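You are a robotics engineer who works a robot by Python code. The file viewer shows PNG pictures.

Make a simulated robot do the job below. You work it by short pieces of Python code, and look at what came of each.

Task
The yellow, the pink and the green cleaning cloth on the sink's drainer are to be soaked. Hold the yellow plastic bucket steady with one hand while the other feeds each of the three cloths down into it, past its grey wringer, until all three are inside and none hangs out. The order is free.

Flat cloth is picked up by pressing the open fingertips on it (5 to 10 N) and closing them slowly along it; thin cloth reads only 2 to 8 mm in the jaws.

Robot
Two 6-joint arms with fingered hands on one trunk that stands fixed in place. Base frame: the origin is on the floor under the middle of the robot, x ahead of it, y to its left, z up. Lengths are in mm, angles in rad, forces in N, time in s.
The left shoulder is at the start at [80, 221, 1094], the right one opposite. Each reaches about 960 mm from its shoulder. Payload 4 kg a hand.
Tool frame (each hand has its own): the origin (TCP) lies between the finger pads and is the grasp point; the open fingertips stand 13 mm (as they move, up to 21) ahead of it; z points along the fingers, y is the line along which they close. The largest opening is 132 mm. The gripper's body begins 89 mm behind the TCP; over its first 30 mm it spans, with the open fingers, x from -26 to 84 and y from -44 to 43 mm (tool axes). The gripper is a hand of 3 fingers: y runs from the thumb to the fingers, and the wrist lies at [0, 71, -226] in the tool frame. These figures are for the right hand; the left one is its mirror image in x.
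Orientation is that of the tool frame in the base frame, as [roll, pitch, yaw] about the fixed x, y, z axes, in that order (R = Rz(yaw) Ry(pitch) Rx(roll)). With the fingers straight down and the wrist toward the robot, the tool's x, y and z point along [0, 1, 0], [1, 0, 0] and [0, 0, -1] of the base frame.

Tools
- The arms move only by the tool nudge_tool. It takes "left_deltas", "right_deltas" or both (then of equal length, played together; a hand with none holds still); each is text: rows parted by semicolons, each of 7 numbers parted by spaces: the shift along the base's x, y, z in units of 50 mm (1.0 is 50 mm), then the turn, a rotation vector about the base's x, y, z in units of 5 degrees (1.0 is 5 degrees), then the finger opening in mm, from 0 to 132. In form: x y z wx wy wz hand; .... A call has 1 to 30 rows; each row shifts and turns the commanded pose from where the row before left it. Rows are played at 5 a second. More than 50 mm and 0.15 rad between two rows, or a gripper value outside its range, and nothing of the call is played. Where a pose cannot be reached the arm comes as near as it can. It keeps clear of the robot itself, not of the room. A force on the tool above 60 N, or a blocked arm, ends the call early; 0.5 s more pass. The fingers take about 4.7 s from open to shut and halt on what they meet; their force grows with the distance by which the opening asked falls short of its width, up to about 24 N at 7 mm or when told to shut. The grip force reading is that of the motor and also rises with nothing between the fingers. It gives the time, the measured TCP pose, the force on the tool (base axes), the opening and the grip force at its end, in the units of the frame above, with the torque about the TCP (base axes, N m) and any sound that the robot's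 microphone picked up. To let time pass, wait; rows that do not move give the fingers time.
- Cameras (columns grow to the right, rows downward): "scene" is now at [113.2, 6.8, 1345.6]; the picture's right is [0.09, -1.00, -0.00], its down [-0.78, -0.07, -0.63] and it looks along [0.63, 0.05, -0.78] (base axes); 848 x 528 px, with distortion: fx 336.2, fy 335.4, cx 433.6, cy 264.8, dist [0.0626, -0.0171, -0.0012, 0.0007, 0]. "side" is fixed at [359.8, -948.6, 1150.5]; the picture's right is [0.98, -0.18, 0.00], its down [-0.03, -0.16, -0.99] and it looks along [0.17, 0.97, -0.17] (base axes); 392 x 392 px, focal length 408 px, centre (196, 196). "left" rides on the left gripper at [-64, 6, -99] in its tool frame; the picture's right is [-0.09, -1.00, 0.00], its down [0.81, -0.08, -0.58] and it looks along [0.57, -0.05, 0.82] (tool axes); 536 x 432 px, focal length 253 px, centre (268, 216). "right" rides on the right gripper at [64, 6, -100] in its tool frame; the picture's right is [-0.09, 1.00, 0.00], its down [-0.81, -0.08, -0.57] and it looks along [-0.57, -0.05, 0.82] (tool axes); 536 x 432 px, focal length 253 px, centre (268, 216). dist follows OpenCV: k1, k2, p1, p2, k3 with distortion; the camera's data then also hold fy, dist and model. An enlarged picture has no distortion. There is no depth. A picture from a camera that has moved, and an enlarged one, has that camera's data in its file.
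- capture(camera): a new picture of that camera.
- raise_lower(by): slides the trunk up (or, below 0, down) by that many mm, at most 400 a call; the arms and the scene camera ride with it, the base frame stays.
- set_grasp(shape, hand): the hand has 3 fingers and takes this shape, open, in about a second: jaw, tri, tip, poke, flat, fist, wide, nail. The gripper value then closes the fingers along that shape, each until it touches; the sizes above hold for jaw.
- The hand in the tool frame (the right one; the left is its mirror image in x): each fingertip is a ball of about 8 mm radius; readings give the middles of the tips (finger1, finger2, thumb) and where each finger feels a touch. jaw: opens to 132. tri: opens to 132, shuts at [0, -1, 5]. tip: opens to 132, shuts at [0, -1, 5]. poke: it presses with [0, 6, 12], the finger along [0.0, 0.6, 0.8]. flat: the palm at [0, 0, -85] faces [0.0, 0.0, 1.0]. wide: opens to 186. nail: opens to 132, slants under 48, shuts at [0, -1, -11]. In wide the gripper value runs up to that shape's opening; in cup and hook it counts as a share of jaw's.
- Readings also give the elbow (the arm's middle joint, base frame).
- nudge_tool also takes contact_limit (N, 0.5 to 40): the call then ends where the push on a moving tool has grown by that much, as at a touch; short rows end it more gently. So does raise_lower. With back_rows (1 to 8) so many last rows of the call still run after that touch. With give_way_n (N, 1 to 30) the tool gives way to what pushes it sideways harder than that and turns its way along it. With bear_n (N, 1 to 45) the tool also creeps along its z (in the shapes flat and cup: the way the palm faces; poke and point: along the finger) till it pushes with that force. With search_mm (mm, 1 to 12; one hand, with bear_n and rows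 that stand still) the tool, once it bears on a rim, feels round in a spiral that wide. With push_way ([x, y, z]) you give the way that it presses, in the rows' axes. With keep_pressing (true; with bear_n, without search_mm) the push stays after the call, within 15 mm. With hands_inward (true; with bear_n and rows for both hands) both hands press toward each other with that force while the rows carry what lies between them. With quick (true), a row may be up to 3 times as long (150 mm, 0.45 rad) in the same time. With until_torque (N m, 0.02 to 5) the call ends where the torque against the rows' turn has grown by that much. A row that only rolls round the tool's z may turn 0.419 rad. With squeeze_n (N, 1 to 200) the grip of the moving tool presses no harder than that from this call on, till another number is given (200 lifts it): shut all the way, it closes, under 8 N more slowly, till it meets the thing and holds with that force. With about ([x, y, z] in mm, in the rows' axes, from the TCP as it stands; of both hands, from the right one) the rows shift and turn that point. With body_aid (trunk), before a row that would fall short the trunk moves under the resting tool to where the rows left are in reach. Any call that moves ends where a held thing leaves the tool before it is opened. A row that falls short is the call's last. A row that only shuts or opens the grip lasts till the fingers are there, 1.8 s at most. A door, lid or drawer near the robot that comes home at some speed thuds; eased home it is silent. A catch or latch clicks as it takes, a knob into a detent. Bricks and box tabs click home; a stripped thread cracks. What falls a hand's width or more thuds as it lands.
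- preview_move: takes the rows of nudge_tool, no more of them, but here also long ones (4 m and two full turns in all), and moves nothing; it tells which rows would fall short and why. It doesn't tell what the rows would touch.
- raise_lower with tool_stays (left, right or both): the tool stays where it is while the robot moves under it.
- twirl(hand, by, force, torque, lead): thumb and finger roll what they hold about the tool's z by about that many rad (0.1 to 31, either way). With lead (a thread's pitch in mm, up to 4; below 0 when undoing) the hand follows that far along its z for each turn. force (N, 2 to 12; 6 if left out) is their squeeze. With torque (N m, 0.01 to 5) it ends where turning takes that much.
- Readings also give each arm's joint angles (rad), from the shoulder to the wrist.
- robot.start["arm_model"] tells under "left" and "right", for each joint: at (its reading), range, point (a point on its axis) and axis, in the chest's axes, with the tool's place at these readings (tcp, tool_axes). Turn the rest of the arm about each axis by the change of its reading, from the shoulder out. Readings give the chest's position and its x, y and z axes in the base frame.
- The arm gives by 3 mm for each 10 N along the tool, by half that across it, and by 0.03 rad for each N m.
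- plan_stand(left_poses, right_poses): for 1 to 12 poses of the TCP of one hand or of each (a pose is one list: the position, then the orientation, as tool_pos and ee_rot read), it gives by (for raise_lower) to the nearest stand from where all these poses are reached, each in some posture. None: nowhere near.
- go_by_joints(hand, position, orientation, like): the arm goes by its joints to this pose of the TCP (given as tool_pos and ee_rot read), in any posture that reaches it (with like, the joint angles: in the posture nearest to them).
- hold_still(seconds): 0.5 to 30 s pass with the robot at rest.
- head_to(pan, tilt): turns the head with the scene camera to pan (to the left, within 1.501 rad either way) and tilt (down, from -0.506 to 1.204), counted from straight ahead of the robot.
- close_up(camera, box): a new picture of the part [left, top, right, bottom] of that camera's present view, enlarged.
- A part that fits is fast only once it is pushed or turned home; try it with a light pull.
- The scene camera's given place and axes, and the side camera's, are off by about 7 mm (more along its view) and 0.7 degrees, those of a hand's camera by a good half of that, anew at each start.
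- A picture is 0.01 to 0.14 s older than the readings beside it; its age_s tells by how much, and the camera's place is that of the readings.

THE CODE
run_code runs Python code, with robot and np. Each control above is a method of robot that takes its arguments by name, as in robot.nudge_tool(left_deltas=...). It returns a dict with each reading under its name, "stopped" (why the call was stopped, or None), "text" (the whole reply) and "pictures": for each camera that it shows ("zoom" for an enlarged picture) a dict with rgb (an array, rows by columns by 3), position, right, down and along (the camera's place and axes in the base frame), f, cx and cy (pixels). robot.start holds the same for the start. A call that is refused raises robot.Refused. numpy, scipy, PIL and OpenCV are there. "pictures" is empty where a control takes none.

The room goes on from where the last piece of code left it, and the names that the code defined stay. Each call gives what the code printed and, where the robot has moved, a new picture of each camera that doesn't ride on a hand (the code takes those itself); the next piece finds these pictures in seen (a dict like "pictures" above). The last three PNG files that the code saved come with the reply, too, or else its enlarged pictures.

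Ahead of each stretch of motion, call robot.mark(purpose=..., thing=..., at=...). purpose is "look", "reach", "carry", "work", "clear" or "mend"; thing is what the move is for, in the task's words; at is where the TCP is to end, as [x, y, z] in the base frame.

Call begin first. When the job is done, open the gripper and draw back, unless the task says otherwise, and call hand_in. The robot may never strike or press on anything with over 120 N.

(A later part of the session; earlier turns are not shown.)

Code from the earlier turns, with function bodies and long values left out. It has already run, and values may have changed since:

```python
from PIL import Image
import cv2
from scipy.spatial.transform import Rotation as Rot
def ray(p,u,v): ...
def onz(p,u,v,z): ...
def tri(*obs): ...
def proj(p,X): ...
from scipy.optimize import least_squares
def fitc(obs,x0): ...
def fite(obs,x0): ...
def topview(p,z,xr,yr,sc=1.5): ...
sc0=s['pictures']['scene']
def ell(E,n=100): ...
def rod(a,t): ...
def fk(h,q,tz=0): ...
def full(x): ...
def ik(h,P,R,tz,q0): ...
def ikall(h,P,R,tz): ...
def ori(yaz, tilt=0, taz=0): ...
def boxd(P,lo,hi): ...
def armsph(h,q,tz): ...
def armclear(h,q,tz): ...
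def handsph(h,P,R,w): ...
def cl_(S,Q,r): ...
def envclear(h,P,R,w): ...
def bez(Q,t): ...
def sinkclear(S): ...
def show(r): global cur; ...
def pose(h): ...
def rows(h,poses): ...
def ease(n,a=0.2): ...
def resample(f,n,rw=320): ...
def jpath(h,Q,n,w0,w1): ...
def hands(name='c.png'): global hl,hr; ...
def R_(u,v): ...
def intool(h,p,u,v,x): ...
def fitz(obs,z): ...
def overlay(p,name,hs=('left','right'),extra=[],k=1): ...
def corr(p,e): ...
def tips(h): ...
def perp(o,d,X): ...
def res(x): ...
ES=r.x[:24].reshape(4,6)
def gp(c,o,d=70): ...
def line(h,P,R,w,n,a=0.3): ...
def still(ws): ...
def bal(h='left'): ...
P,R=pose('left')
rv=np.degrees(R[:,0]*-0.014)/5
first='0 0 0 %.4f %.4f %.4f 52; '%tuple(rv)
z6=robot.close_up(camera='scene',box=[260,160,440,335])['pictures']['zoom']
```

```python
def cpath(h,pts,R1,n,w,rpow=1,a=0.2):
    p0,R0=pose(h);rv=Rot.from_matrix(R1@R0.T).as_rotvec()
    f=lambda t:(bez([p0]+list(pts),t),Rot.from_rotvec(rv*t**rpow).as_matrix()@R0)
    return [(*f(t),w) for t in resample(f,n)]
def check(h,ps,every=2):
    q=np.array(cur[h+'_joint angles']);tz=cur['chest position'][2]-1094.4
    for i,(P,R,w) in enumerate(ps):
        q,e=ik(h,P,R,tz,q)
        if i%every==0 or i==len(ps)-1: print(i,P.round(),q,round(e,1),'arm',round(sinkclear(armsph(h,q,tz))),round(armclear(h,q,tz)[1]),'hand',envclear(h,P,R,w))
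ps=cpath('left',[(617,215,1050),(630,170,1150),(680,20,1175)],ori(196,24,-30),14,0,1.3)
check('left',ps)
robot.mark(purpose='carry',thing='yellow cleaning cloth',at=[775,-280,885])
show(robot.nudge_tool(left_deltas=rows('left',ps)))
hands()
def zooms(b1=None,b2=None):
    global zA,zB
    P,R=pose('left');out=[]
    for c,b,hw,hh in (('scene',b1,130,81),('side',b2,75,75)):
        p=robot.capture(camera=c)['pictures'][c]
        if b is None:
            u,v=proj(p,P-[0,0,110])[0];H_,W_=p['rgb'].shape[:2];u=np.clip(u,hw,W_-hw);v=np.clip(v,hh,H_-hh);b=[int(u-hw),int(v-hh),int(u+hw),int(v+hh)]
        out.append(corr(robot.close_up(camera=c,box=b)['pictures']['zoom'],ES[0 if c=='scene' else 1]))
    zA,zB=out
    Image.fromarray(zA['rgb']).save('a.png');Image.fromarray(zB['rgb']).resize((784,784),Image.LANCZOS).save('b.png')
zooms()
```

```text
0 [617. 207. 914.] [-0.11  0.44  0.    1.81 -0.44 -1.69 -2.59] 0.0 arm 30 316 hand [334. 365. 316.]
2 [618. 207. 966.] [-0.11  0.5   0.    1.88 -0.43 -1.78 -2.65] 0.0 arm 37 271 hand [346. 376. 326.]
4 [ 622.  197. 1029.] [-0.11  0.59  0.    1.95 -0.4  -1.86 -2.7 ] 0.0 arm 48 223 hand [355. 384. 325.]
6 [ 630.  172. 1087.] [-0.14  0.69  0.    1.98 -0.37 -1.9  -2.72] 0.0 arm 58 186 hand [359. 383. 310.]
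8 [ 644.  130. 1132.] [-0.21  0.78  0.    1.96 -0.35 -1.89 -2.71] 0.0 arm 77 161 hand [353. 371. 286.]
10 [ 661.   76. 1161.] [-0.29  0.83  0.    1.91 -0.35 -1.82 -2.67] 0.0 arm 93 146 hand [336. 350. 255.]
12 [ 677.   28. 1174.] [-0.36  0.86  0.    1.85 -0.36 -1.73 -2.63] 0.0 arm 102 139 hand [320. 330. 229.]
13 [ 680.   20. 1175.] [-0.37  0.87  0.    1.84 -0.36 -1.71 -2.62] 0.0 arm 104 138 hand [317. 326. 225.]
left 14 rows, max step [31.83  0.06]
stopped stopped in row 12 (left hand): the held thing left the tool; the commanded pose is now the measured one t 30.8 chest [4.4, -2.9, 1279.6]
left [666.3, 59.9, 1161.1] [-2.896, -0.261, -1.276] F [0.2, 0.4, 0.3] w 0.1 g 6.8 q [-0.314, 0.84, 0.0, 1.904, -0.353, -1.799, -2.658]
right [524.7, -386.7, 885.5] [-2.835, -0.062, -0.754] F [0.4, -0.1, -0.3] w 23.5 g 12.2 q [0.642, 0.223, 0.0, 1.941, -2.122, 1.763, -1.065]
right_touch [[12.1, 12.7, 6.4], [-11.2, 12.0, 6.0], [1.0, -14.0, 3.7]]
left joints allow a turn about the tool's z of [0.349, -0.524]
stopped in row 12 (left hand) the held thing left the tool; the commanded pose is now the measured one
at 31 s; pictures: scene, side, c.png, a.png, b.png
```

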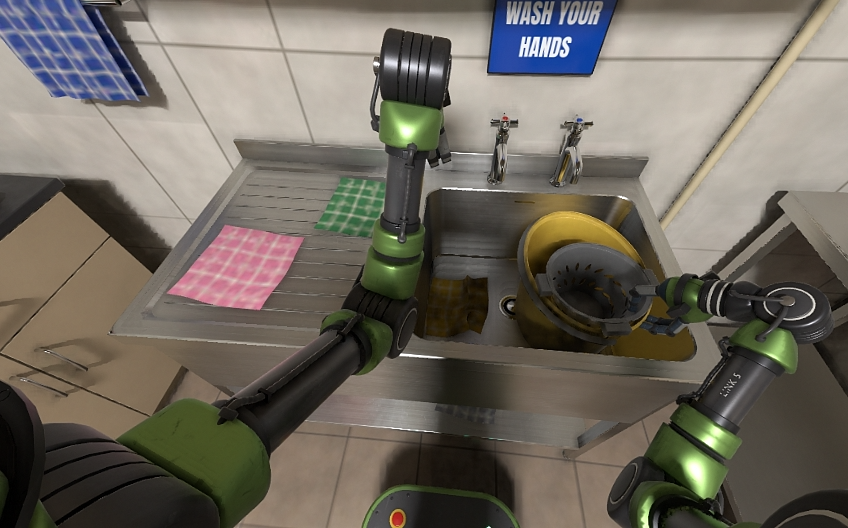

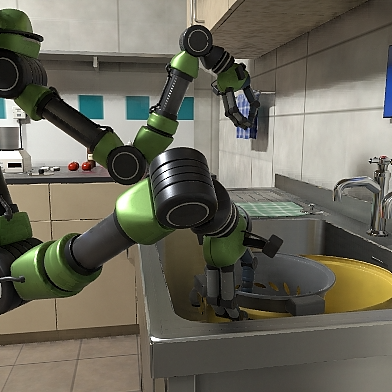

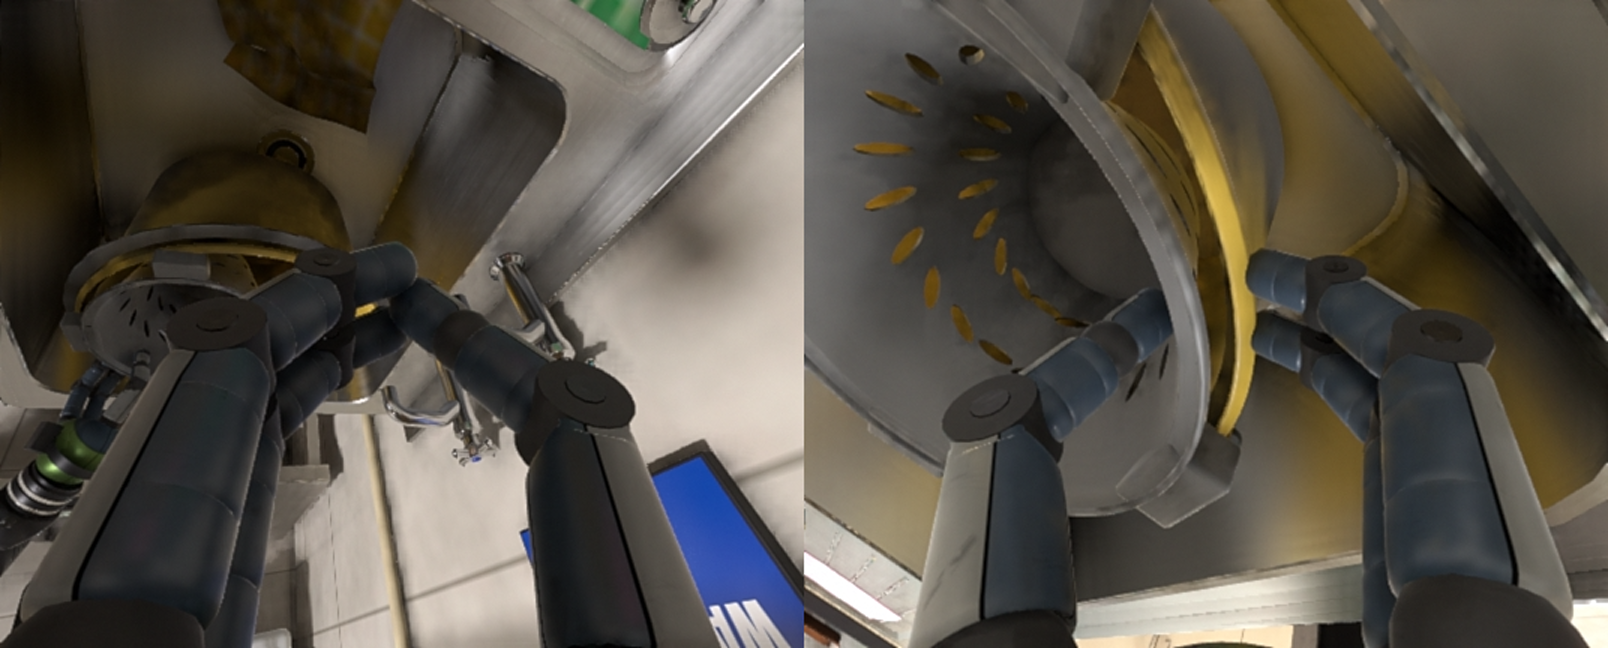

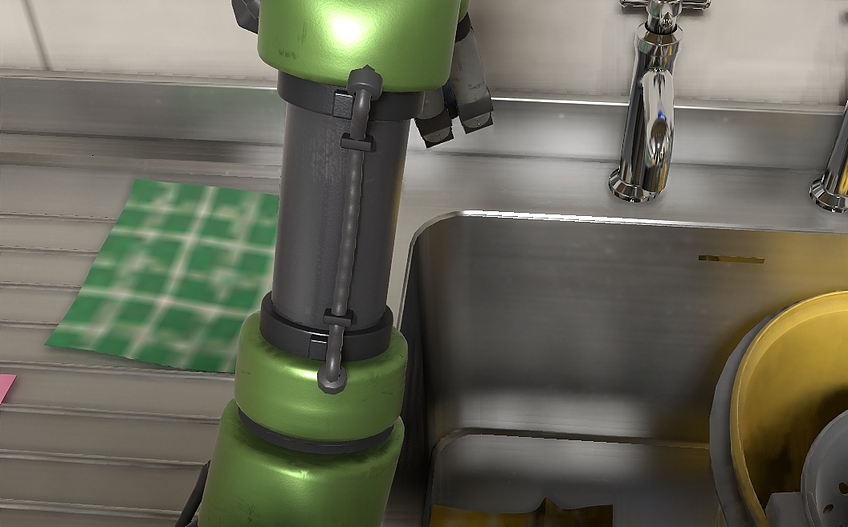

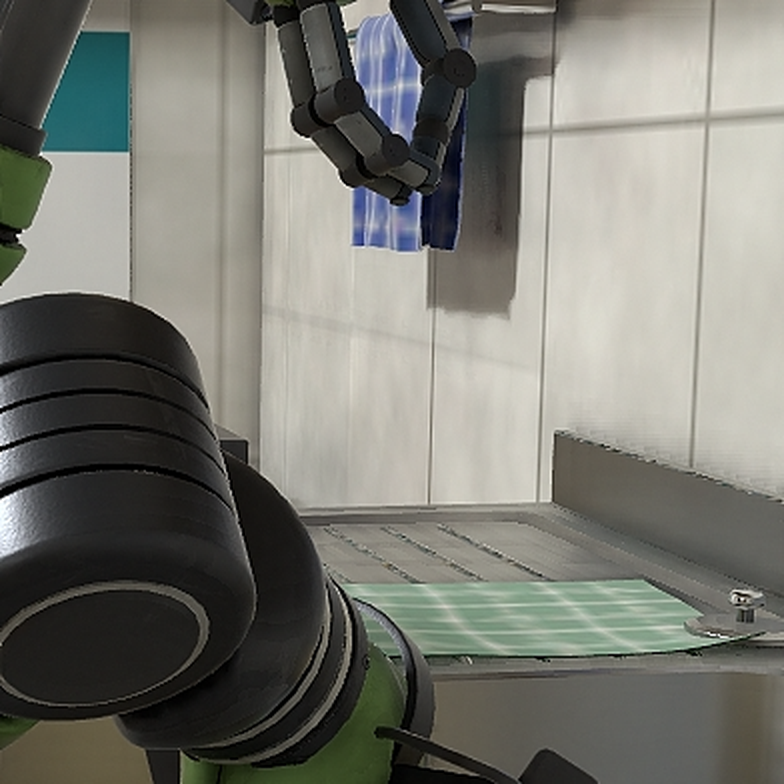

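```python
def bright(im,g=0.55): return (255*(im/255.)**g).astype(np.uint8)
def cu(c,b): return corr(robot.close_up(camera=c,box=b)['pictures']['zoom'],ES[{'scene':0,'side':1,'right':2,'left':3}[c]])
y1=cu('scene',[400,245,560,345]);Image.fromarray(bright(y1['rgb'])).resize((1272,790),Image.LANCZOS).save('a.png')
y2=cu('left',[130,0,330,160]);Image.fromarray(bright(y2['rgb'])).resize((1072,864),Image.LANCZOS).save('b.png')
print(cur['text'])
```

```text
t: 30.8
left_tool_pos: [666.3, 59.9, 1161.1]
left_ee_rot: [-2.896, -0.261, -1.276]
left_wrist_force: [0.2, 0.4, 0.3]
left_moment: [0.01, -0.04, -0.02]
left_width: 0.1
left_gripper_force: 6.8
left_shape: jaw
left_fingertips: [[-12.0, 4.1, 4.5], [11.7, 4.7, 4.7], [0.4, -4.3, 3.6]]
left_joint angles: [-0.314, 0.84, 0.0, 1.904, -0.353, -1.799, -2.658]
left_elbow: [364.8, 126.6, 1056.1]
right_tool_pos: [524.7, -386.7, 885.5]
right_ee_rot: [-2.835, -0.062, -0.754]
right_wrist_force: [0.4, -0.1, -0.3]
right_moment: [-0.03, 0.04, -0.04]
right_width: 23.5
right_gripper_force: 12.2
right_shape: jaw
right_fingertips: [[11.8, 17.8, 5.2], [-11.3, 18.7, 5.8], [0.2, -20.5, 4.5]]
right_touch: [[12.1, 12.7, 6.4], [-11.2, 12.0, 6.0], [1.0, -14.0, 3.7]]
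right_joint angles: [0.642, 0.223, 0.0, 1.941, -2.122, 1.763, -1.065]
right_elbow: [173.8, -292.9, 922.3]
left joints allow a turn about the tool's z of: [0.349, -0.524]
trunk travel left (down, up): [-532.0, 308.0]
chest position: [4.4, -2.9, 1279.6]
chest axes: [[1.0, 0.0001, -0.0027], [-0.0001, 1.0, 0.0011], [0.0027, -0.0011, 1.0]]
head pan, tilt: [0.086, 0.89]
stopped in row 12 (left hand): the held thing left the tool; the commanded pose is now the measured one
at 31 s; pictures: a.png, b.png
```

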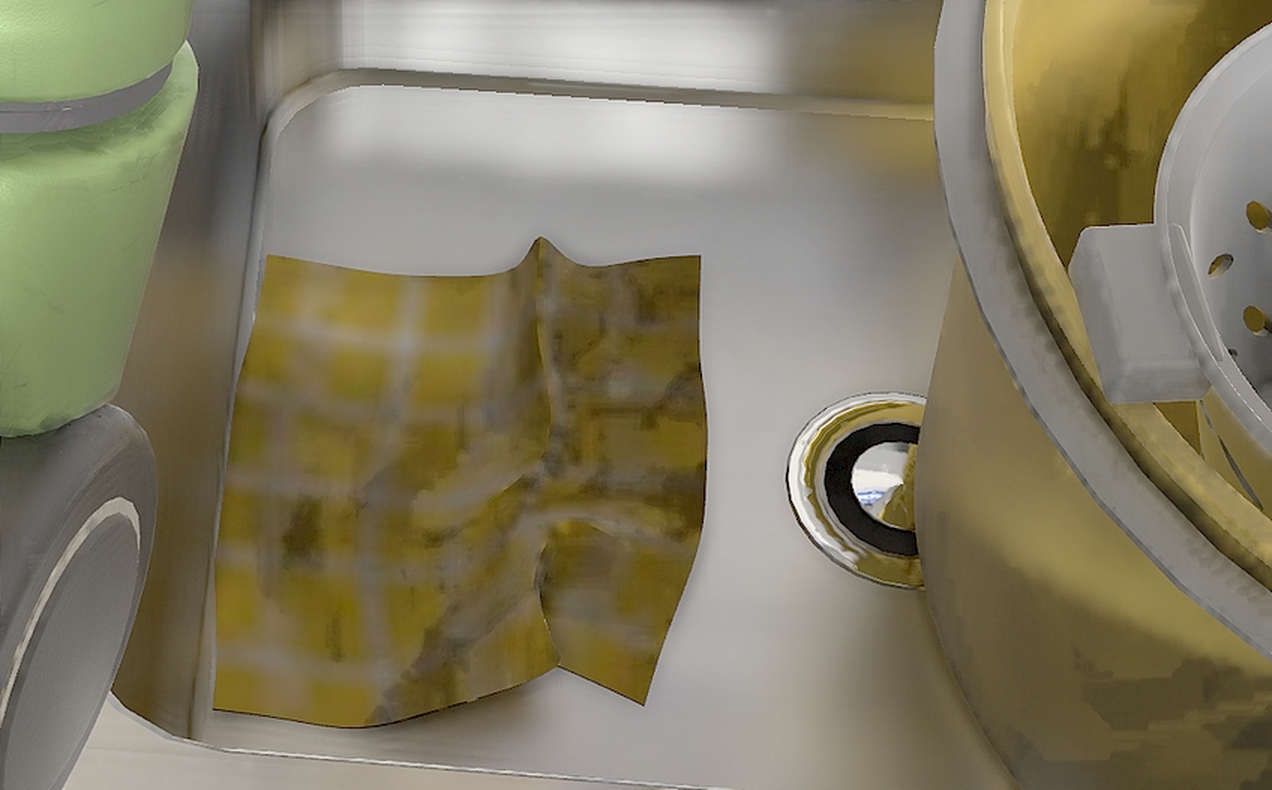

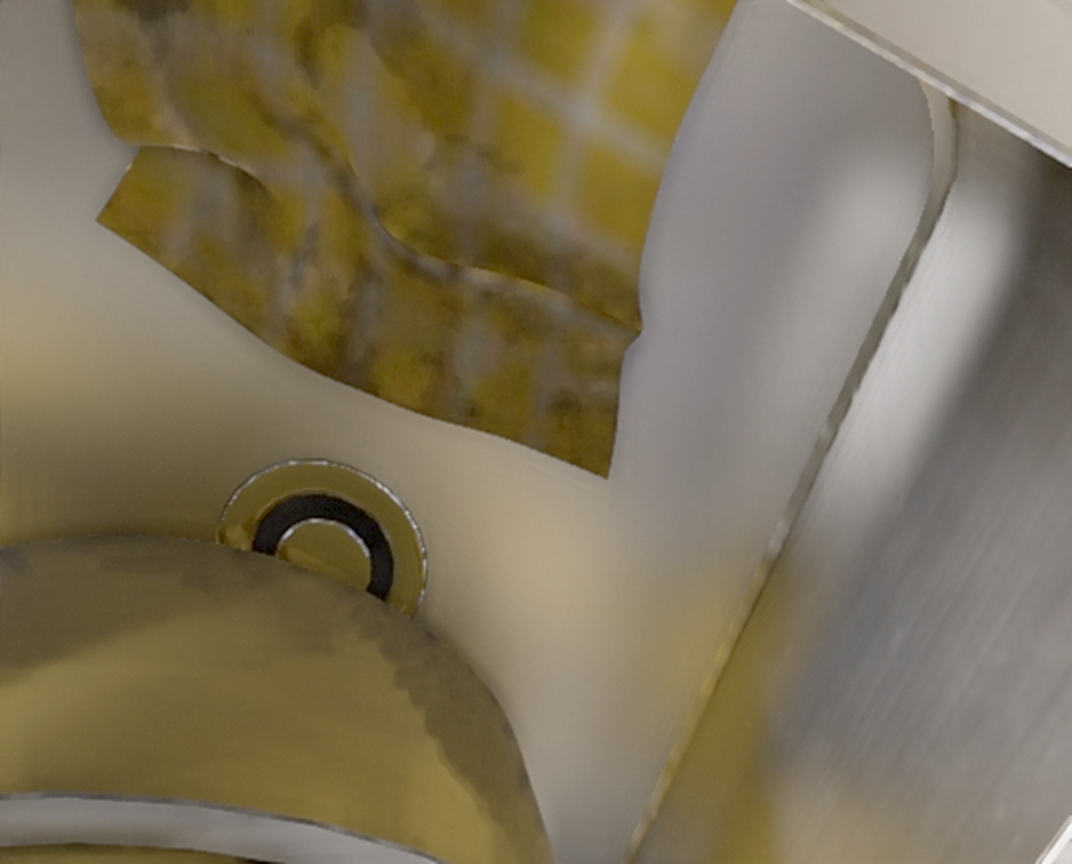

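```python
for n,a,b in [('near right',(644,707),(96,220)),('far right',(700,255),(609,478)),('ridge far',(540,237),(641,331)),('ridge near',(558,666),(138,147)),('drain',(890,486),(324,566))]:
    print(n,tri((y1,a[0]/1.5,a[1]/1.5),(y2,b[0]/2,b[1]/2)))
A=np.array([(540,237),(538,300),(545,360),(552,420),(548,465),(525,520)])/1.5
B=np.array([(641,331),(560,292),(450,272),(390,240),(340,175),(280,120)])/2
def dens(A,n=60):
    t=np.linspace(0,len(A)-1,n);return np.stack([np.interp(t,np.arange(len(A)),A[:,i]) for i in (0,1)],1)
for a in A:
    print(min((tri((y1,*a),(y2,*b)) for b in dens(B)),key=lambda r:r[1][0]))
for z in (615,):
    print([onz(y1,u/1.5,v/1.5,z) for u,v in [(268,256),(213,709),(600,95),(275,130)]])
print('rim',[onz(y1,u/1.5,v/1.5,898) for u,v in [(115,695),(170,735),(230,750),(600,782)]])
S0=corr(sc0,ES[0]);print('rim',[onz(S0,u/2,v/2,898) for u,v in [(830,400),(803,520),(812,555),(845,572),(1000,587),(850,275),(880,257),(1000,260)]])
```

```text
near right (array([589.7, -78.4, 608.6]), [0.8, 0.8])
far right (array([ 807.2, -101.9,  605.9]), [1.1, 1.1])
ridge far (array([789.4, -31.7, 634.4]), [1.0, 1.0])
ridge near (array([600.5, -46. , 616.6]), [1.8, 1.8])
drain (array([ 693.8, -177.2,  615.5]), [3.7, 3.7])
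(array([785.2, -30.9, 639.4]), [0.3, 0.3])
(array([756.5, -31.2, 634.4]), [0.2, 0.2])
(array([714.6, -33.8, 652.5]), [0.1, 0.1])
(array([696.9, -38.2, 636.8]), [0.1, 0.1])
(array([685. , -38.2, 622.5]), [0.3, 0.3])
(array([665.6, -29.9, 610.9]), [0.3, 0.3])
[array([783.4 ,  83.23, 615.  ]), array([571.19,  84.42, 615.  ]), array([884.55, -56.18, 615.  ]), array([852.36,  86.49, 615.  ])]
rim [array([432.51,  88.17, 898.  ]), array([422.47,  72.55, 898.  ]), array([419.63,  56.68, 898.  ]), array([419.02, -38.23, 898.  ])]
rim [array([629.57, 101.2 , 898.  ]), array([473.71, 105.06, 898.  ]), array([437.38,  92.1 , 898.  ]), array([422.75,  63.12, 898.  ]), array([418.95, -60.63, 898.  ]), array([854.24, 105.02, 898.  ]), array([896.57,  72.38, 898.  ]), array([899.77, -73.94, 898.  ])]
at 31 s; pictures: none, as the robot has not moved
```

```python
f1=cu('side',[95,15,275,195]);k=3
im=cv2.resize(f1['rgb'],None,fx=k,fy=k,interpolation=cv2.INTER_CUBIC)
p,R,pts,ax=fk('left',cur['left_joint angles'],185);print(p,cur['left_tool_pos'],pts)
off=np.array(cur['left_tool_pos'])-p
u=(pts[4]-pts[5]);Lf=np.linalg.norm(u);u/=Lf;print(Lf)
view=pts[5]-f1['position'];n=np.cross(u,view);n/=np.linalg.norm(n)
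for r_,col in ((0,(255,0,0)),(30,(0,255,255)),(-30,(0,255,255)),(40,(255,255,0)),(-40,(255,255,0))):
    for d in range(-40,340,20):
        uv=proj(f1,pts[5]+off+u*d+n*r_)[0]*k;cv2.circle(im,(int(uv[0]),int(uv[1])),2 if d%100 else 4,col,-1)
Image.fromarray(im).save('a.png')
f2=cu('scene',[290,10,560,330])
im=cv2.resize(f2['rgb'],None,fx=2,fy=2,interpolation=cv2.INTER_CUBIC)
view=pts[5]-f2['position'];n=np.cross(u,view);n/=np.linalg.norm(n)
for r_,col in ((0,(255,0,0)),(30,(0,255,255)),(-30,(0,255,255)),(40,(255,255,0)),(-40,(255,255,0))):
    for d in range(-40,340,20):
        uv=proj(f2,pts[5]+off+u*d+n*r_)[0]*2;cv2.circle(im,(int(uv[0]),int(uv[1])),2 if d%100 else 4,col,-1)
Image.fromarray(im[:,400:1300]).save('b.png')
```

```text
[ 663.79   60.85 1164.23] [666.3, 59.9, 1161.1] [[  80.2   221.3  1382.3 ]
 [  80.4   221.28 1278.7 ]
 [ 160.31  195.41 1203.76]
 [ 370.56  127.21 1057.25]
 [ 444.01  103.27 1143.57]
 [ 529.21   75.55 1358.12]
 [ 586.86   81.58 1318.83]]
232.50754826456708
at 31 s; pictures: a.png, b.png
```

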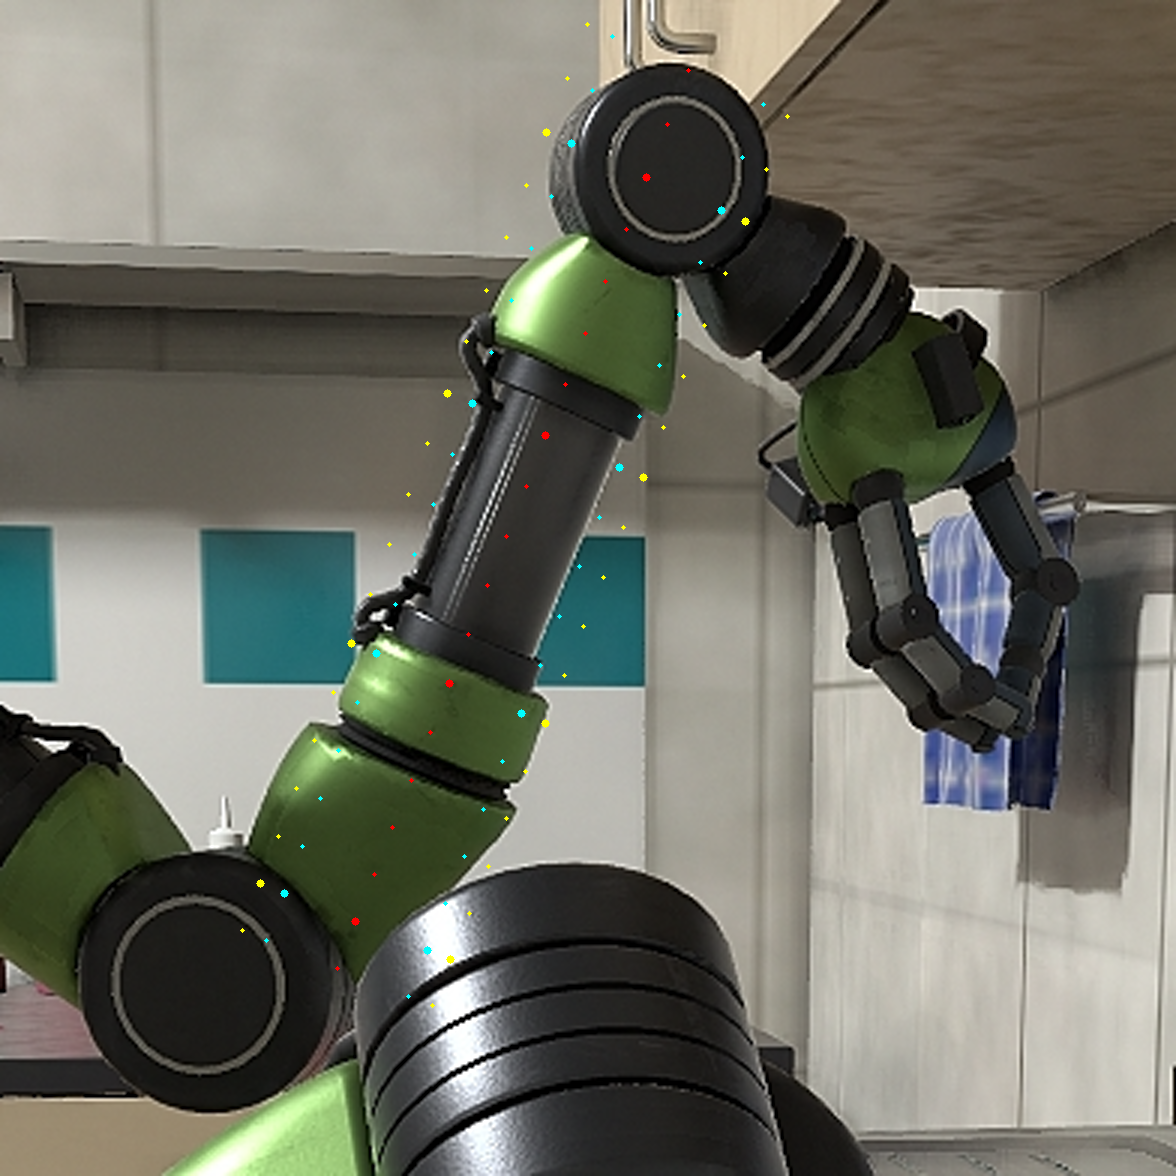

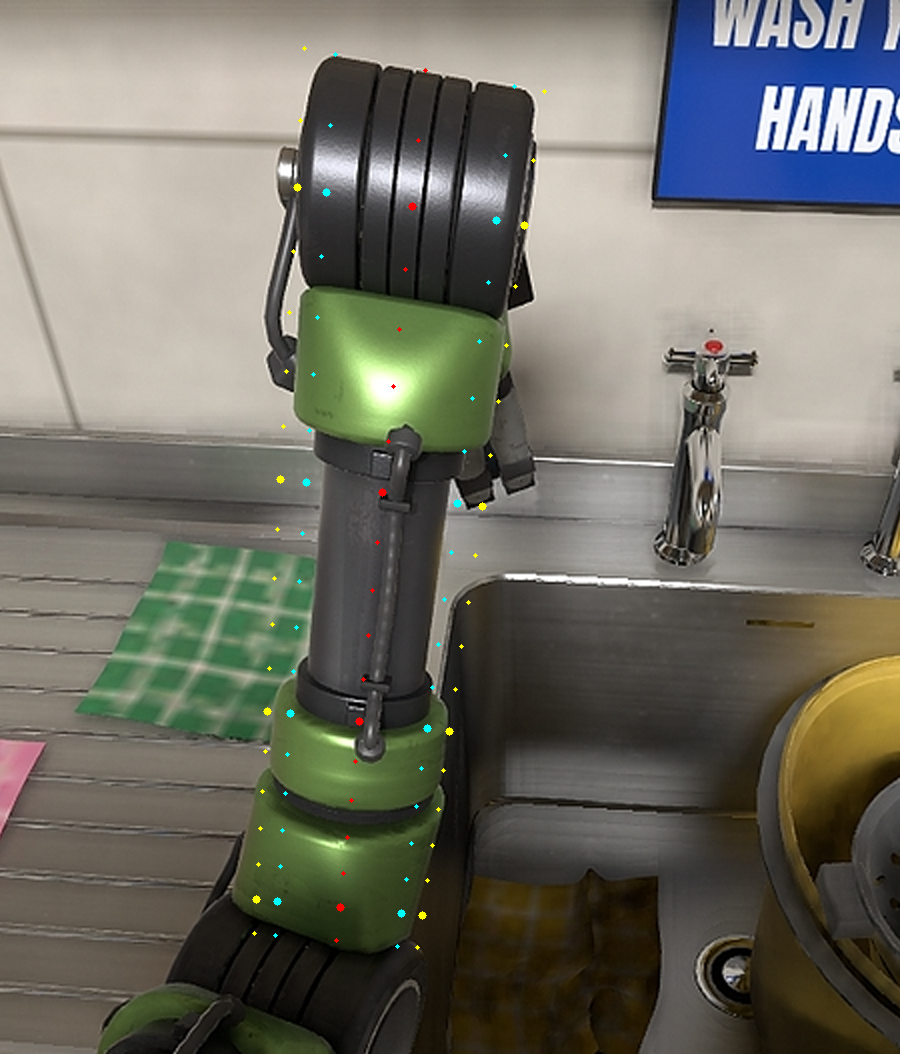

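```python
def sinksdf(P):
    P=np.atleast_2d(P);dep=np.clip((898-P[:,2])/293,0,1)
    q=np.abs(P[:,:2]-[659,-178])-np.array([240-50,282-50])
    din=-(np.linalg.norm(np.maximum(q,0),axis=1)+np.minimum(q.max(1),0)-50)-10*dep
    dout=np.maximum(388-P[:,0],P[:,1]-695)
    dh=np.maximum(din,dout);dz=P[:,2]-898
    d=np.hypot(np.maximum(dh,0),np.maximum(dz,0))+np.minimum(np.maximum(dh,dz),0)
    return d
def armsph(h,q,tz,fat=0):
    p,R,pts,ax=fk(h,q,tz);S=[];u=(pts[4]-pts[5])/232.5
    for t in np.linspace(0,1,7): S.append(np.r_[pts[1]+(pts[2]-pts[1])/112.5*(110+190*t),48])
    for t in (-25,0,25): S.append(np.r_[pts[3]+t*ax[3],52])
    for t in (0.25,0.5,0.75): S.append(np.r_[pts[4]+(pts[3]-pts[4])*t,40+10*t])
    for d in range(30,240,12): S.append(np.r_[pts[5]+u*d,38 if d<70 else (40 if d>200 or fat else 29)])
    for t in (-14,14): S.append(np.r_[pts[5]+t*ax[5],44])
    S.append(np.r_[pts[6],32])
    return np.array(S)
def sinkclear(S): return (sinksdf(S[:,:3])-S[:,3]).min()
BW=np.vstack([ell([657,-295.5,z,185-(882-z)*0.12,136-(882-z)*0.1,0.09],80) for z in range(610,890,30)]+[ell([655,-292,855,200,152,0.09],120)])
q0=[-0.3,0.8,0,0.5,-0.8,-0.4,-2.0]
def basin(P,R,j3=0.3,w=110,q0=q0):
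    W_=np.array(P)+R@np.array([0.1,70.6,-225.7]);hz=np.hypot(W_[0]-80.4,W_[1]-221.3)
    Lr=np.sqrt(376.9**2+344**2+2*376.9*344*np.cos(j3-0.21))
    if hz>Lr: return None
    tz=W_[2]+np.sqrt(Lr**2-hz**2)-1093.7
    q,e=ik('left',np.array(P,float),R,tz,q0);A=armsph('left',q,tz);H=handsph('left',np.array(P,float),R,w)
    return dict(tz=round(tz),q=q,e=round(e,1),arm=round(sinkclear(A)),fat=round(sinkclear(armsph('left',q,tz,1))),hand=round(sinkclear(H)),bucket=round(min(cl_(A,BW,4),cl_(H,BW,4))),wrist=W_.round())
for yaz in (190,215,240,260):
    for P in ([660,0,618],[690,0,618],[720,0,618],[690,-30,618],[720,-30,618],[690,30,618]):
        print(yaz,P,basin(P,ori(yaz)))
```

```text
190 [660, 0, 618] {'tz': 202, 'q': array([-0.43,  0.74,  0.  ,  0.31, -0.73, -0.58, -2.01]), 'e': np.float64(0.0), 'arm': 9, 'fat': 5, 'hand': 14, 'bucket': 82, 'wrist': array([590., -12., 844.])}
190 [690, 0, 618] {'tz': 165, 'q': array([-0.41,  0.81,  0.  ,  0.31, -0.66, -0.61, -2.11]), 'e': np.float64(0.0), 'arm': 5, 'fat': 5, 'hand': 14, 'bucket': 76, 'wrist': array([620., -12., 844.])}
190 [720, 0, 618] {'tz': 123, 'q': array([-0.39,  0.88,  0.  ,  0.31, -0.59, -0.66, -2.2 ]), 'e': np.float64(0.0), 'arm': 1, 'fat': 1, 'hand': 14, 'bucket': 72, 'wrist': array([650., -12., 844.])}
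190 [690, -30, 618] {'tz': 147, 'q': array([-0.45,  0.84,  0.  ,  0.31, -0.66, -0.66, -2.08]), 'e': np.float64(0.0), 'arm': 1, 'fat': 1, 'hand': 44, 'bucket': 47, 'wrist': array([620., -42., 844.])}
190 [720, -30, 618] {'tz': 102, 'q': array([-0.43,  0.91,  0.  ,  0.31, -0.6 , -0.71, -2.18]), 'e': np.float64(0.0), 'arm': 1, 'fat': 1, 'hand': 44, 'bucket': 43, 'wrist': array([650., -42., 844.])}
190 [690, 30, 618] {'tz': 181, 'q': array([-0.36,  0.78,  0.  ,  0.31, -0.66, -0.57, -2.14]), 'e': np.float64(0.0), 'arm': 4, 'fat': 1, 'hand': -16, 'bucket': 105, 'wrist': array([620.,  18., 844.])}
215 [660, 0, 618] {'tz': 172, 'q': array([-0.47,  0.8 ,  0.  ,  0.31, -0.8 , -0.91, -1.62]), 'e': np.float64(0.0), 'arm': 2, 'fat': 2, 'hand': 27, 'bucket': 54, 'wrist': array([602., -41., 844.])}
215 [690, 0, 618] {'tz': 132, 'q': array([-0.44,  0.86,  0.  ,  0.31, -0.76, -0.94, -1.7 ]), 'e': np.float64(0.0), 'arm': 0, 'fat': 0, 'hand': 27, 'bucket': 48, 'wrist': array([632., -41., 844.])}
215 [720, 0, 618] {'tz': 84, 'q': array([-0.42,  0.94,  0.  ,  0.31, -0.72, -0.99, -1.78]), 'e': np.float64(0.0), 'arm': -1, 'fat': -1, 'hand': 27, 'bucket': 45, 'wrist': array([662., -41., 844.])}
215 [690, -30, 618] {'tz': 109, 'q': array([-0.49,  0.9 ,  0.  ,  0.31, -0.75, -1.  , -1.69]), 'e': np.float64(0.0), 'arm': -6, 'fat': -6, 'hand': 57, 'bucket': 19, 'wrist': array([632., -71., 844.])}
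215 [720, -30, 618] {'tz': 58, 'q': array([-0.47,  0.98,  0.  ,  0.31, -0.71, -1.04, -1.77]), 'e': np.float64(0.0), 'arm': -8, 'fat': -8, 'hand': 57, 'bucket': 16, 'wrist': array([662., -71., 844.])}
215 [690, 30, 618] {'tz': 150, 'q': array([-0.4 ,  0.83,  0.  ,  0.31, -0.77, -0.89, -1.71]), 'e': np.float64(0.0), 'arm': 4, 'fat': 4, 'hand': -3, 'bucket': 77, 'wrist': array([632., -11., 844.])}
240 [660, 0, 618] {'tz': 127, 'q': array([-0.48,  0.87,  0.  ,  0.31, -0.74, -1.25, -1.34]), 'e': np.float64(0.0), 'arm': -3, 'fat': -3, 'hand': 29, 'bucket': 29, 'wrist': array([625., -61., 844.])}
240 [690, 0, 618] {'tz': 80, 'q': array([-0.46,  0.94,  0.  ,  0.31, -0.73, -1.29, -1.41]), 'e': np.float64(0.0), 'arm': -4, 'fat': -4, 'hand': 29, 'bucket': 26, 'wrist': array([655., -61., 844.])}
240 [720, 0, 618] {'tz': 21, 'q': array([-0.44,  1.03,  0.  ,  0.31, -0.72, -1.35, -1.49]), 'e': np.float64(0.0), 'arm': -13, 'fat': -13, 'hand': 29, 'bucket': 25, 'wrist': array([685., -61., 844.])}
240 [690, -30, 618] {'tz': 52, 'q': array([-0.5 ,  0.99,  0.  ,  0.31, -0.72, -1.35, -1.41]), 'e': np.float64(0.0), 'arm': -12, 'fat': -12, 'hand': 59, 'bucket': -2, 'wrist': array([655., -91., 844.])}
240 [720, -30, 618] {'tz': -14, 'q': array([-0.48,  1.09,  0.  ,  0.31, -0.71, -1.41, -1.5 ]), 'e': np.float64(0.0), 'arm': -23, 'fat': -23, 'hand': 59, 'bucket': -3, 'wrist': array([685., -91., 844.])}
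240 [690, 30, 618] {'tz': 104, 'q': array([-0.41,  0.91,  0.  ,  0.31, -0.74, -1.24, -1.42]), 'e': np.float64(0.0), 'arm': 3, 'fat': 3, 'hand': -1, 'bucket': 55, 'wrist': array([655., -31., 844.])}
260 [660, 0, 618] {'tz': 85, 'q': array([-0.47,  0.94,  0.  ,  0.31, -0.66, -1.51, -1.14]), 'e': np.float64(0.0), 'arm': -4, 'fat': -4, 'hand': 21, 'bucket': 17, 'wrist': array([648., -70., 844.])}
260 [690, 0, 618] {'tz': 28, 'q': array([-0.45,  1.03,  0.  ,  0.31, -0.67, -1.57, -1.21]), 'e': np.float64(0.0), 'arm': -12, 'fat': -12, 'hand': 21, 'bucket': 16, 'wrist': array([678., -70., 844.])}
260 [720, 0, 618] {'tz': -49, 'q': array([-0.43,  1.14,  0.  ,  0.31, -0.67, -1.64, -1.29]), 'e': np.float64(0.0), 'arm': -33, 'fat': -33, 'hand': 21, 'bucket': 18, 'wrist': array([708., -70., 844.])}
260 [690, -30, 618] {'tz': -8, 'q': array([-0.49,  1.08,  0.  ,  0.31, -0.66, -1.63, -1.21]), 'e': np.float64(0.0), 'arm': -24, 'fat': -24, 'hand': 51, 'bucket': -11, 'wrist': array([ 678., -100.,  844.])}
260 [720, -30, 618] {'tz': -102, 'q': array([-0.47,  1.21,  0.  ,  0.31, -0.67, -1.73, -1.31]), 'e': np.float64(0.0), 'arm': -53, 'fat': -53, 'hand': 51, 'bucket': -9, 'wrist': array([ 708., -100.,  844.])}
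260 [690, 30, 618] {'tz': 56, 'q': array([-0.41,  0.98,  0.  ,  0.31, -0.68, -1.51, -1.21]), 'e': np.float64(0.0), 'arm': -2, 'fat': -2, 'hand': -9, 'bucket': 45, 'wrist': array([678., -40., 844.])}
at 31 s; pictures: none, as the robot has not moved
```

```python
def wristmap(W_,j3):
    W_=np.array(W_,float);j0=np.arctan2(W_[1]-221.3,W_[0]-80.4)
    def f(x): 
        w=fk('left',[j0,x[0],0,j3,-0.7,-0.6,-2])[2][5];return [np.hypot(w[0]-80.4,w[1]-221.3)-np.hypot(W_[0]-80.4,W_[1]-221.3)]
    j1=least_squares(f,[0.6]).x[0];q=[j0,j1,0,j3,-0.7,-0.6,-2];tz=W_[2]-fk('left',q)[2][5][2]
    return round(tz),round(sinkclear(armsph('left',q,tz))),round(sinkclear(armsph('left',q,tz,1)))
for j3 in (0.3,0.21,0.08):
  for z in (844,862):
    for y in (-10,30):
        print(j3,z,y,[(x,)+wristmap([x,y,z],j3) for x in (520,545,570,595,620,650,680)])
for j3 in (0.04,0.1,0.15,0.2,0.25,0.3,0.4,0.5):
    pts=fk('left',[0,0.7,0,j3,0,0,0])[2];print(j3,np.linalg.norm(pts[5]-pts[1]).round(1))
```

```text
0.3 844 -10 [(520, 272, -3, -14), (545, 250, 6, -5), (570, 225, 13, 2), (595, 198, 10, 7), (620, 168, 7, 7), (650, 126, 3, 3), (680, 76, -2, -2)]
0.3 844 30 [(520, 288, -3, -14), (545, 266, 5, -6), (570, 243, 10, -1), (595, 217, 8, -3), (620, 187, 5, -6), (650, 147, -5, -10), (680, 101, -17, -18)]
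0.3 862 -10 [(520, 290, 10, -1), (545, 268, 20, 9), (570, 243, 28, 17), (595, 216, 28, 22), (620, 186, 23, 23), (650, 144, 18, 18), (680, 94, 9, 9)]
0.3 862 30 [(520, 306, 11, 0), (545, 284, 16, 8), (570, 261, 16, 8), (595, 235, 16, 6), (620, 205, 15, 4), (650, 165, 11, 0), (680, 119, -1, -6)]
0.21 844 -10 [(520, 273, 2, -9), (545, 251, 12, 1), (570, 226, 21, 10), (595, 199, 19, 16), (620, 169, 17, 17), (650, 127, 14, 14), (680, 77, 5, 5)]
0.21 844 30 [(520, 289, 2, -9), (545, 267, 11, 0), (570, 244, 14, 3), (595, 218, 12, 1), (620, 189, 9, -2), (650, 149, 5, -5), (680, 102, -8, -11)]
0.21 862 -10 [(520, 291, 15, 4), (545, 269, 26, 15), (570, 244, 35, 24), (595, 217, 37, 30), (620, 187, 33, 32), (650, 145, 28, 26), (680, 95, 18, 18)]
0.21 862 30 [(520, 307, 15, 4), (545, 285, 17, 12), (570, 262, 17, 11), (595, 236, 17, 9), (620, 207, 17, 7), (650, 167, 15, 4), (680, 120, 8, -1)]
0.08 844 -10 [(520, 271, 9, -2), (545, 249, 21, 10), (570, 224, 31, 20), (595, 197, 32, 27), (620, 166, 31, 29), (650, 124, 25, 24), (680, 74, 15, 15)]
0.08 844 30 [(520, 287, 10, -1), (545, 265, 17, 8), (570, 241, 17, 7), (595, 215, 16, 5), (620, 186, 14, 3), (650, 146, 11, 0), (680, 99, 3, -5)]
0.08 862 -10 [(520, 289, 21, 10), (545, 267, 34, 23), (570, 242, 45, 34), (595, 215, 50, 41), (620, 184, 47, 39), (650, 142, 39, 34), (680, 92, 28, 27)]
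0.08 862 30 [(520, 305, 19, 11), (545, 283, 18, 15), (570, 259, 18, 14), (595, 233, 18, 13), (620, 204, 18, 11), (650, 164, 18, 8), (680, 117, 16, 5)]
0.04 718.3
0.1 719.9
0.15 720.6
0.2 721.0
0.25 720.8
0.3 720.3
0.4 717.8
0.5 713.5
at 31 s; pictures: none, as the robot has not moved
```

```python
def lean(R,a=-0.008): return R@rod([1,0,0],a)
RP=lean(ori(262));Pg=np.array([615,518.])
ps=cpath('left',[(650,300,1080),(615,518,1020),np.r_[Pg,917]],RP,20,126,0.9)
check('left',ps+[(np.r_[Pg,905],RP,126)],3)
L=rows('left',ps);print(robot.preview_move(left_deltas=L)['text'])
```

```text
0 [ 666.   67. 1159.] [-0.3   0.84  0.    1.89 -0.36 -1.8  -2.65] 0.0 arm 106 147 hand [307. 313. 241.]
3 [ 661.  134. 1136.] [-0.2   0.78  0.    1.94 -0.37 -1.84 -2.64] 0.0 arm 91 158 hand [331. 344. 288.]
6 [ 652.  226. 1106.] [-0.04  0.72  0.    1.96 -0.36 -1.86 -2.64] 0.0 arm 77 174 hand [381. 401. 341.]
9 [ 642.  317. 1073.] [ 0.12  0.68  0.    1.93 -0.36 -1.84 -2.63] 0.0 arm 68 192 hand [441. 467. 401.]
12 [ 631.  406. 1035.] [ 0.27  0.65  0.    1.83 -0.39 -1.79 -2.6 ] 0.0 arm 67 217 hand [506. 537. 467.]
15 [620. 486. 982.] [ 0.39  0.65  0.    1.66 -0.46 -1.71 -2.5 ] 0.0 arm 69 254 hand [569. 603. 533.]
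18 [615. 518. 924.] [ 0.41  0.65  0.    1.47 -0.57 -1.67 -2.33] 0.0 arm 70 298 hand [591. 630. 560.]
20 [615. 518. 905.] [ 0.41  0.64  0.    1.43 -0.58 -1.65 -2.29] 0.0 arm 69 315 hand [591. 630. 561.]
left 20 rows, max step [32.48  0.1 ]
every row is in reach
left fingertips at the last pose, as now bent (base frame): [[602.0, 515.0, 912.0], [626.0, 512.0, 912.0], [615.0, 522.0, 914.0]]
at 31 s; pictures: scene, side
```

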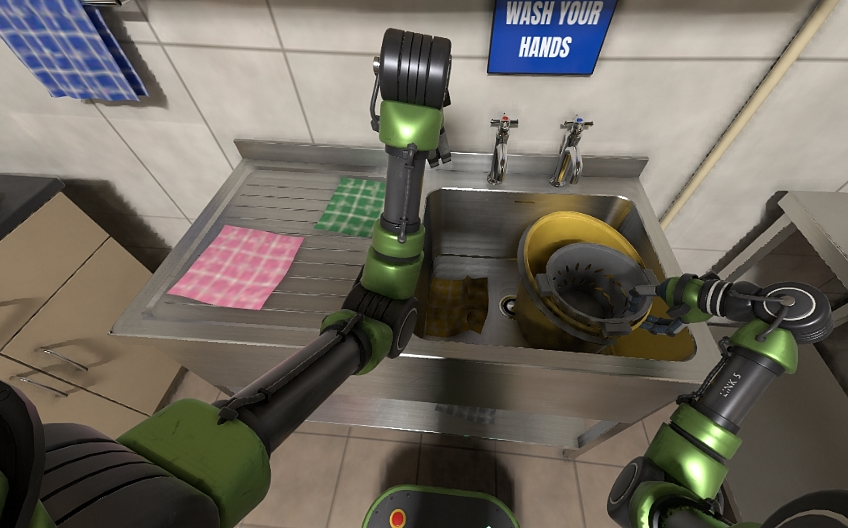

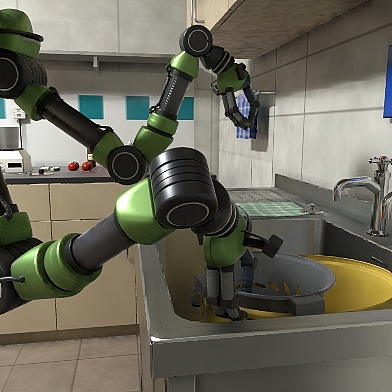

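```python
ps=cpath('left',[(650,300,1080),(615,518,1020),np.r_[Pg,920]],RP,22,126,0.9)
robot.mark(purpose='reach',thing='pink cleaning cloth',at=[615,518,908])
show(robot.nudge_tool(left_deltas=rows('left',ps)))
if not cur['stopped']:
    show(robot.nudge_tool(left_deltas='; '.join(['0 0 -0.05 0 0 0 126']*8),contact_limit=5))
bal();hands()
```

```text
left 22 rows, max step [29.54  0.08]
stopped None t 36.8 chest [3.2, 1.1, 1278.4]
left [614.5, 517.1, 919.8] [3.137, 0.003, -0.141] F [-0.7, -1.0, -0.1] w 125.3 g 0.1 q [0.412, 0.649, 0.0, 1.463, -0.579, -1.679, -2.318]
right [524.1, -385.5, 886.8] [-2.835, -0.062, -0.754] F [-0.9, -0.4, -0.1] w 23.5 g 12.2 q [0.642, 0.223, 0.0, 1.939, -2.122, 1.763, -1.066]
right_touch [[11.8, 13.1, 6.1], [-11.0, 12.4, 6.2], [0.2, -14.2, 4.3]]
left joints allow a turn about the tool's z of [0.698, -0.698]
stopped stopped in row 8 (left hand): the force on the tool changed by as much as was asked; the commanded pose now lies on the row's line, as far along as the tool got t 38.8 chest [2.9, 0.9, 1278.3]
left [613.9, 517.7, 909.0] [-3.14, 0.003, -0.142] F [-0.8, 0.2, 2.1] w 125.3 g 0.1 q [0.408, 0.635, 0.0, 1.454, -0.583, -1.656, -2.302]
right [524.1, -385.6, 886.8] [-2.835, -0.062, -0.754] F [-0.2, 0.6, 0.7] w 23.5 g 12.2 q [0.642, 0.223, 0.0, 1.939, -2.122, 1.763, -1.066]
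right_touch [[12.2, 13.1, 5.9], [-11.5, 12.4, 5.6], [0.9, -14.6, 4.7]]
left joints allow a turn about the tool's z of [0.698, -0.698]
stopped in row 8 (left hand) the force on the tool changed by as much as was asked; the commanded pose now lies on the row's line, as far along as the tool got
tool F [-0.83 -0.09 -2.1 ] M [ 0.03 -0.01 -0.01] centre of push x,y [ -6.8 -13.5] tips z [903.42 903.95 905.21] [[-12.4, 70.7, 5.5], [12.8, 71.0, 4.9], [0.2, -71.9, 3.9]]
at 39 s; pictures: scene, side, c.png
```

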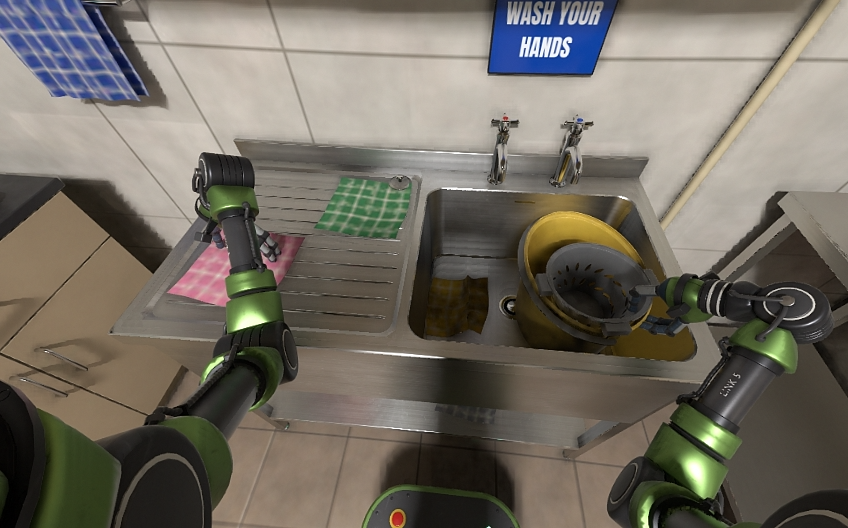

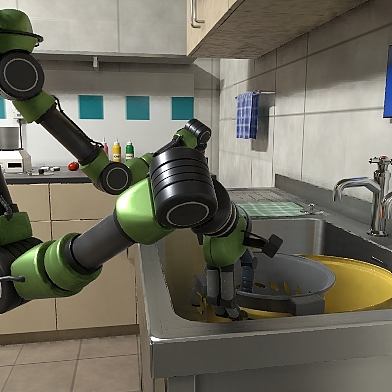

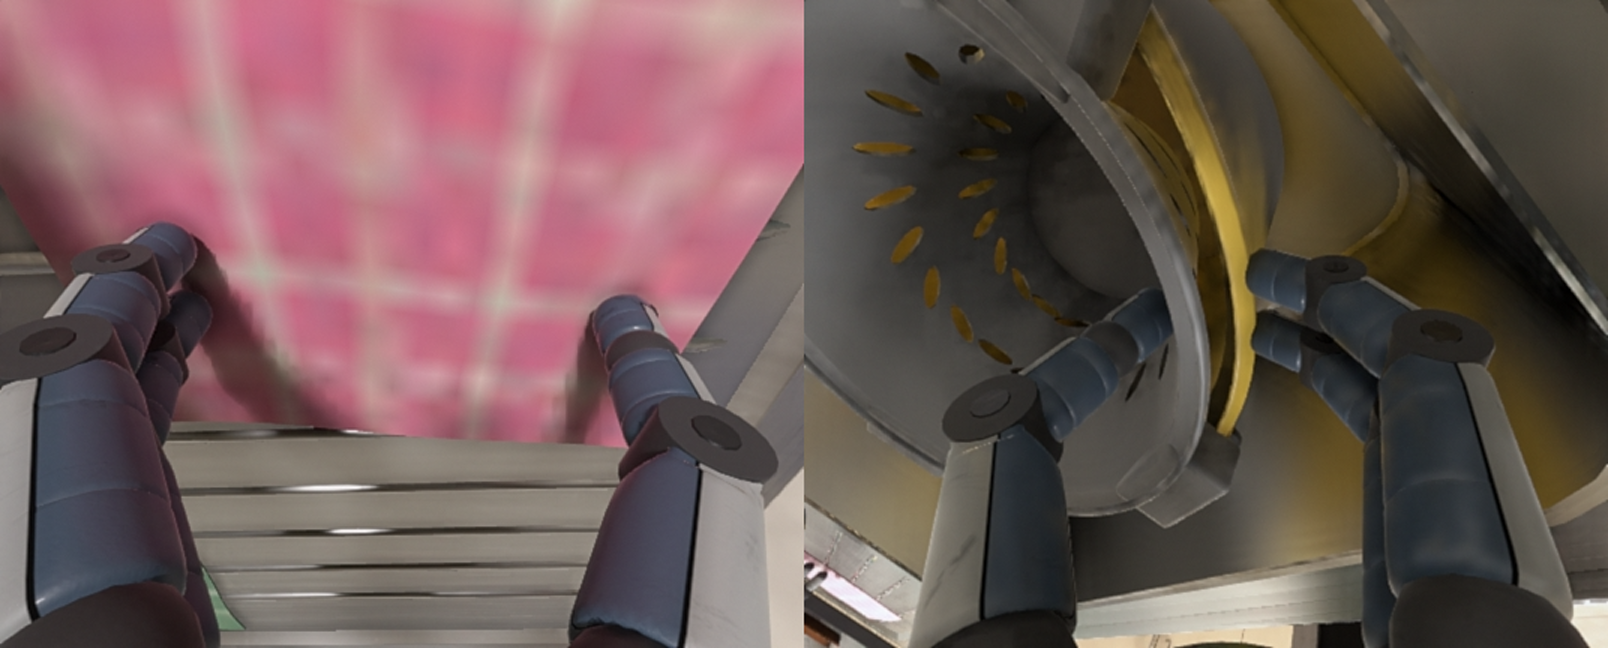

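```python
robot.mark(purpose='work',thing='pinch up the pink cleaning cloth',at=cur['left_tool_pos'])
show(robot.nudge_tool(left_deltas=still([126,126]+list(np.linspace(121,24,21))),bear_n=8))
bal();hands();hlA=hl;zooms([150,190,330,320],[140,160,230,230])
```

```text
stopped stopped in row 18 (left hand): the held thing left the tool; the commanded pose is now the measured one t 46.6 chest [2.8, -0.3, 1279.0]
left [616.7, 518.3, 909.7] [3.133, -0.003, -0.143] F [0.0, 0.0, 9.3] w 54.2 g 0.1 q [0.414, 0.642, 0.0, 1.445, -0.572, -1.658, -2.302]
right [523.9, -385.8, 887.0] [-2.834, -0.064, -0.754] F [-0.3, -0.4, 0.1] w 22.4 g 12.2 q [0.642, 0.223, 0.0, 1.937, -2.122, 1.761, -1.066]
left_mean force [-0.1, -0.28, 6.57]
right_mean force [0.0, 0.26, -0.07]
right_touch [[12.6, 11.7, 5.6], [-10.7, 11.7, 5.8], [-0.1, -13.9, 4.1]]
left joints allow a turn about the tool's z of [0.698, -0.698]
stopped in row 18 (left hand) the held thing left the tool; the commanded pose is now the measured one
tool F [ 0.03  0.08 -9.3 ] M [-0.08  0.    0.02] centre of push x,y [0.1 8.7] tips z [904.98 904.86 905.31] [[-11.7, 36.4, 5.0], [11.9, 37.9, 5.2], [0.0, -34.3, 4.1]]
at 47 s; pictures: scene, side, c.png, a.png, b.png
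```

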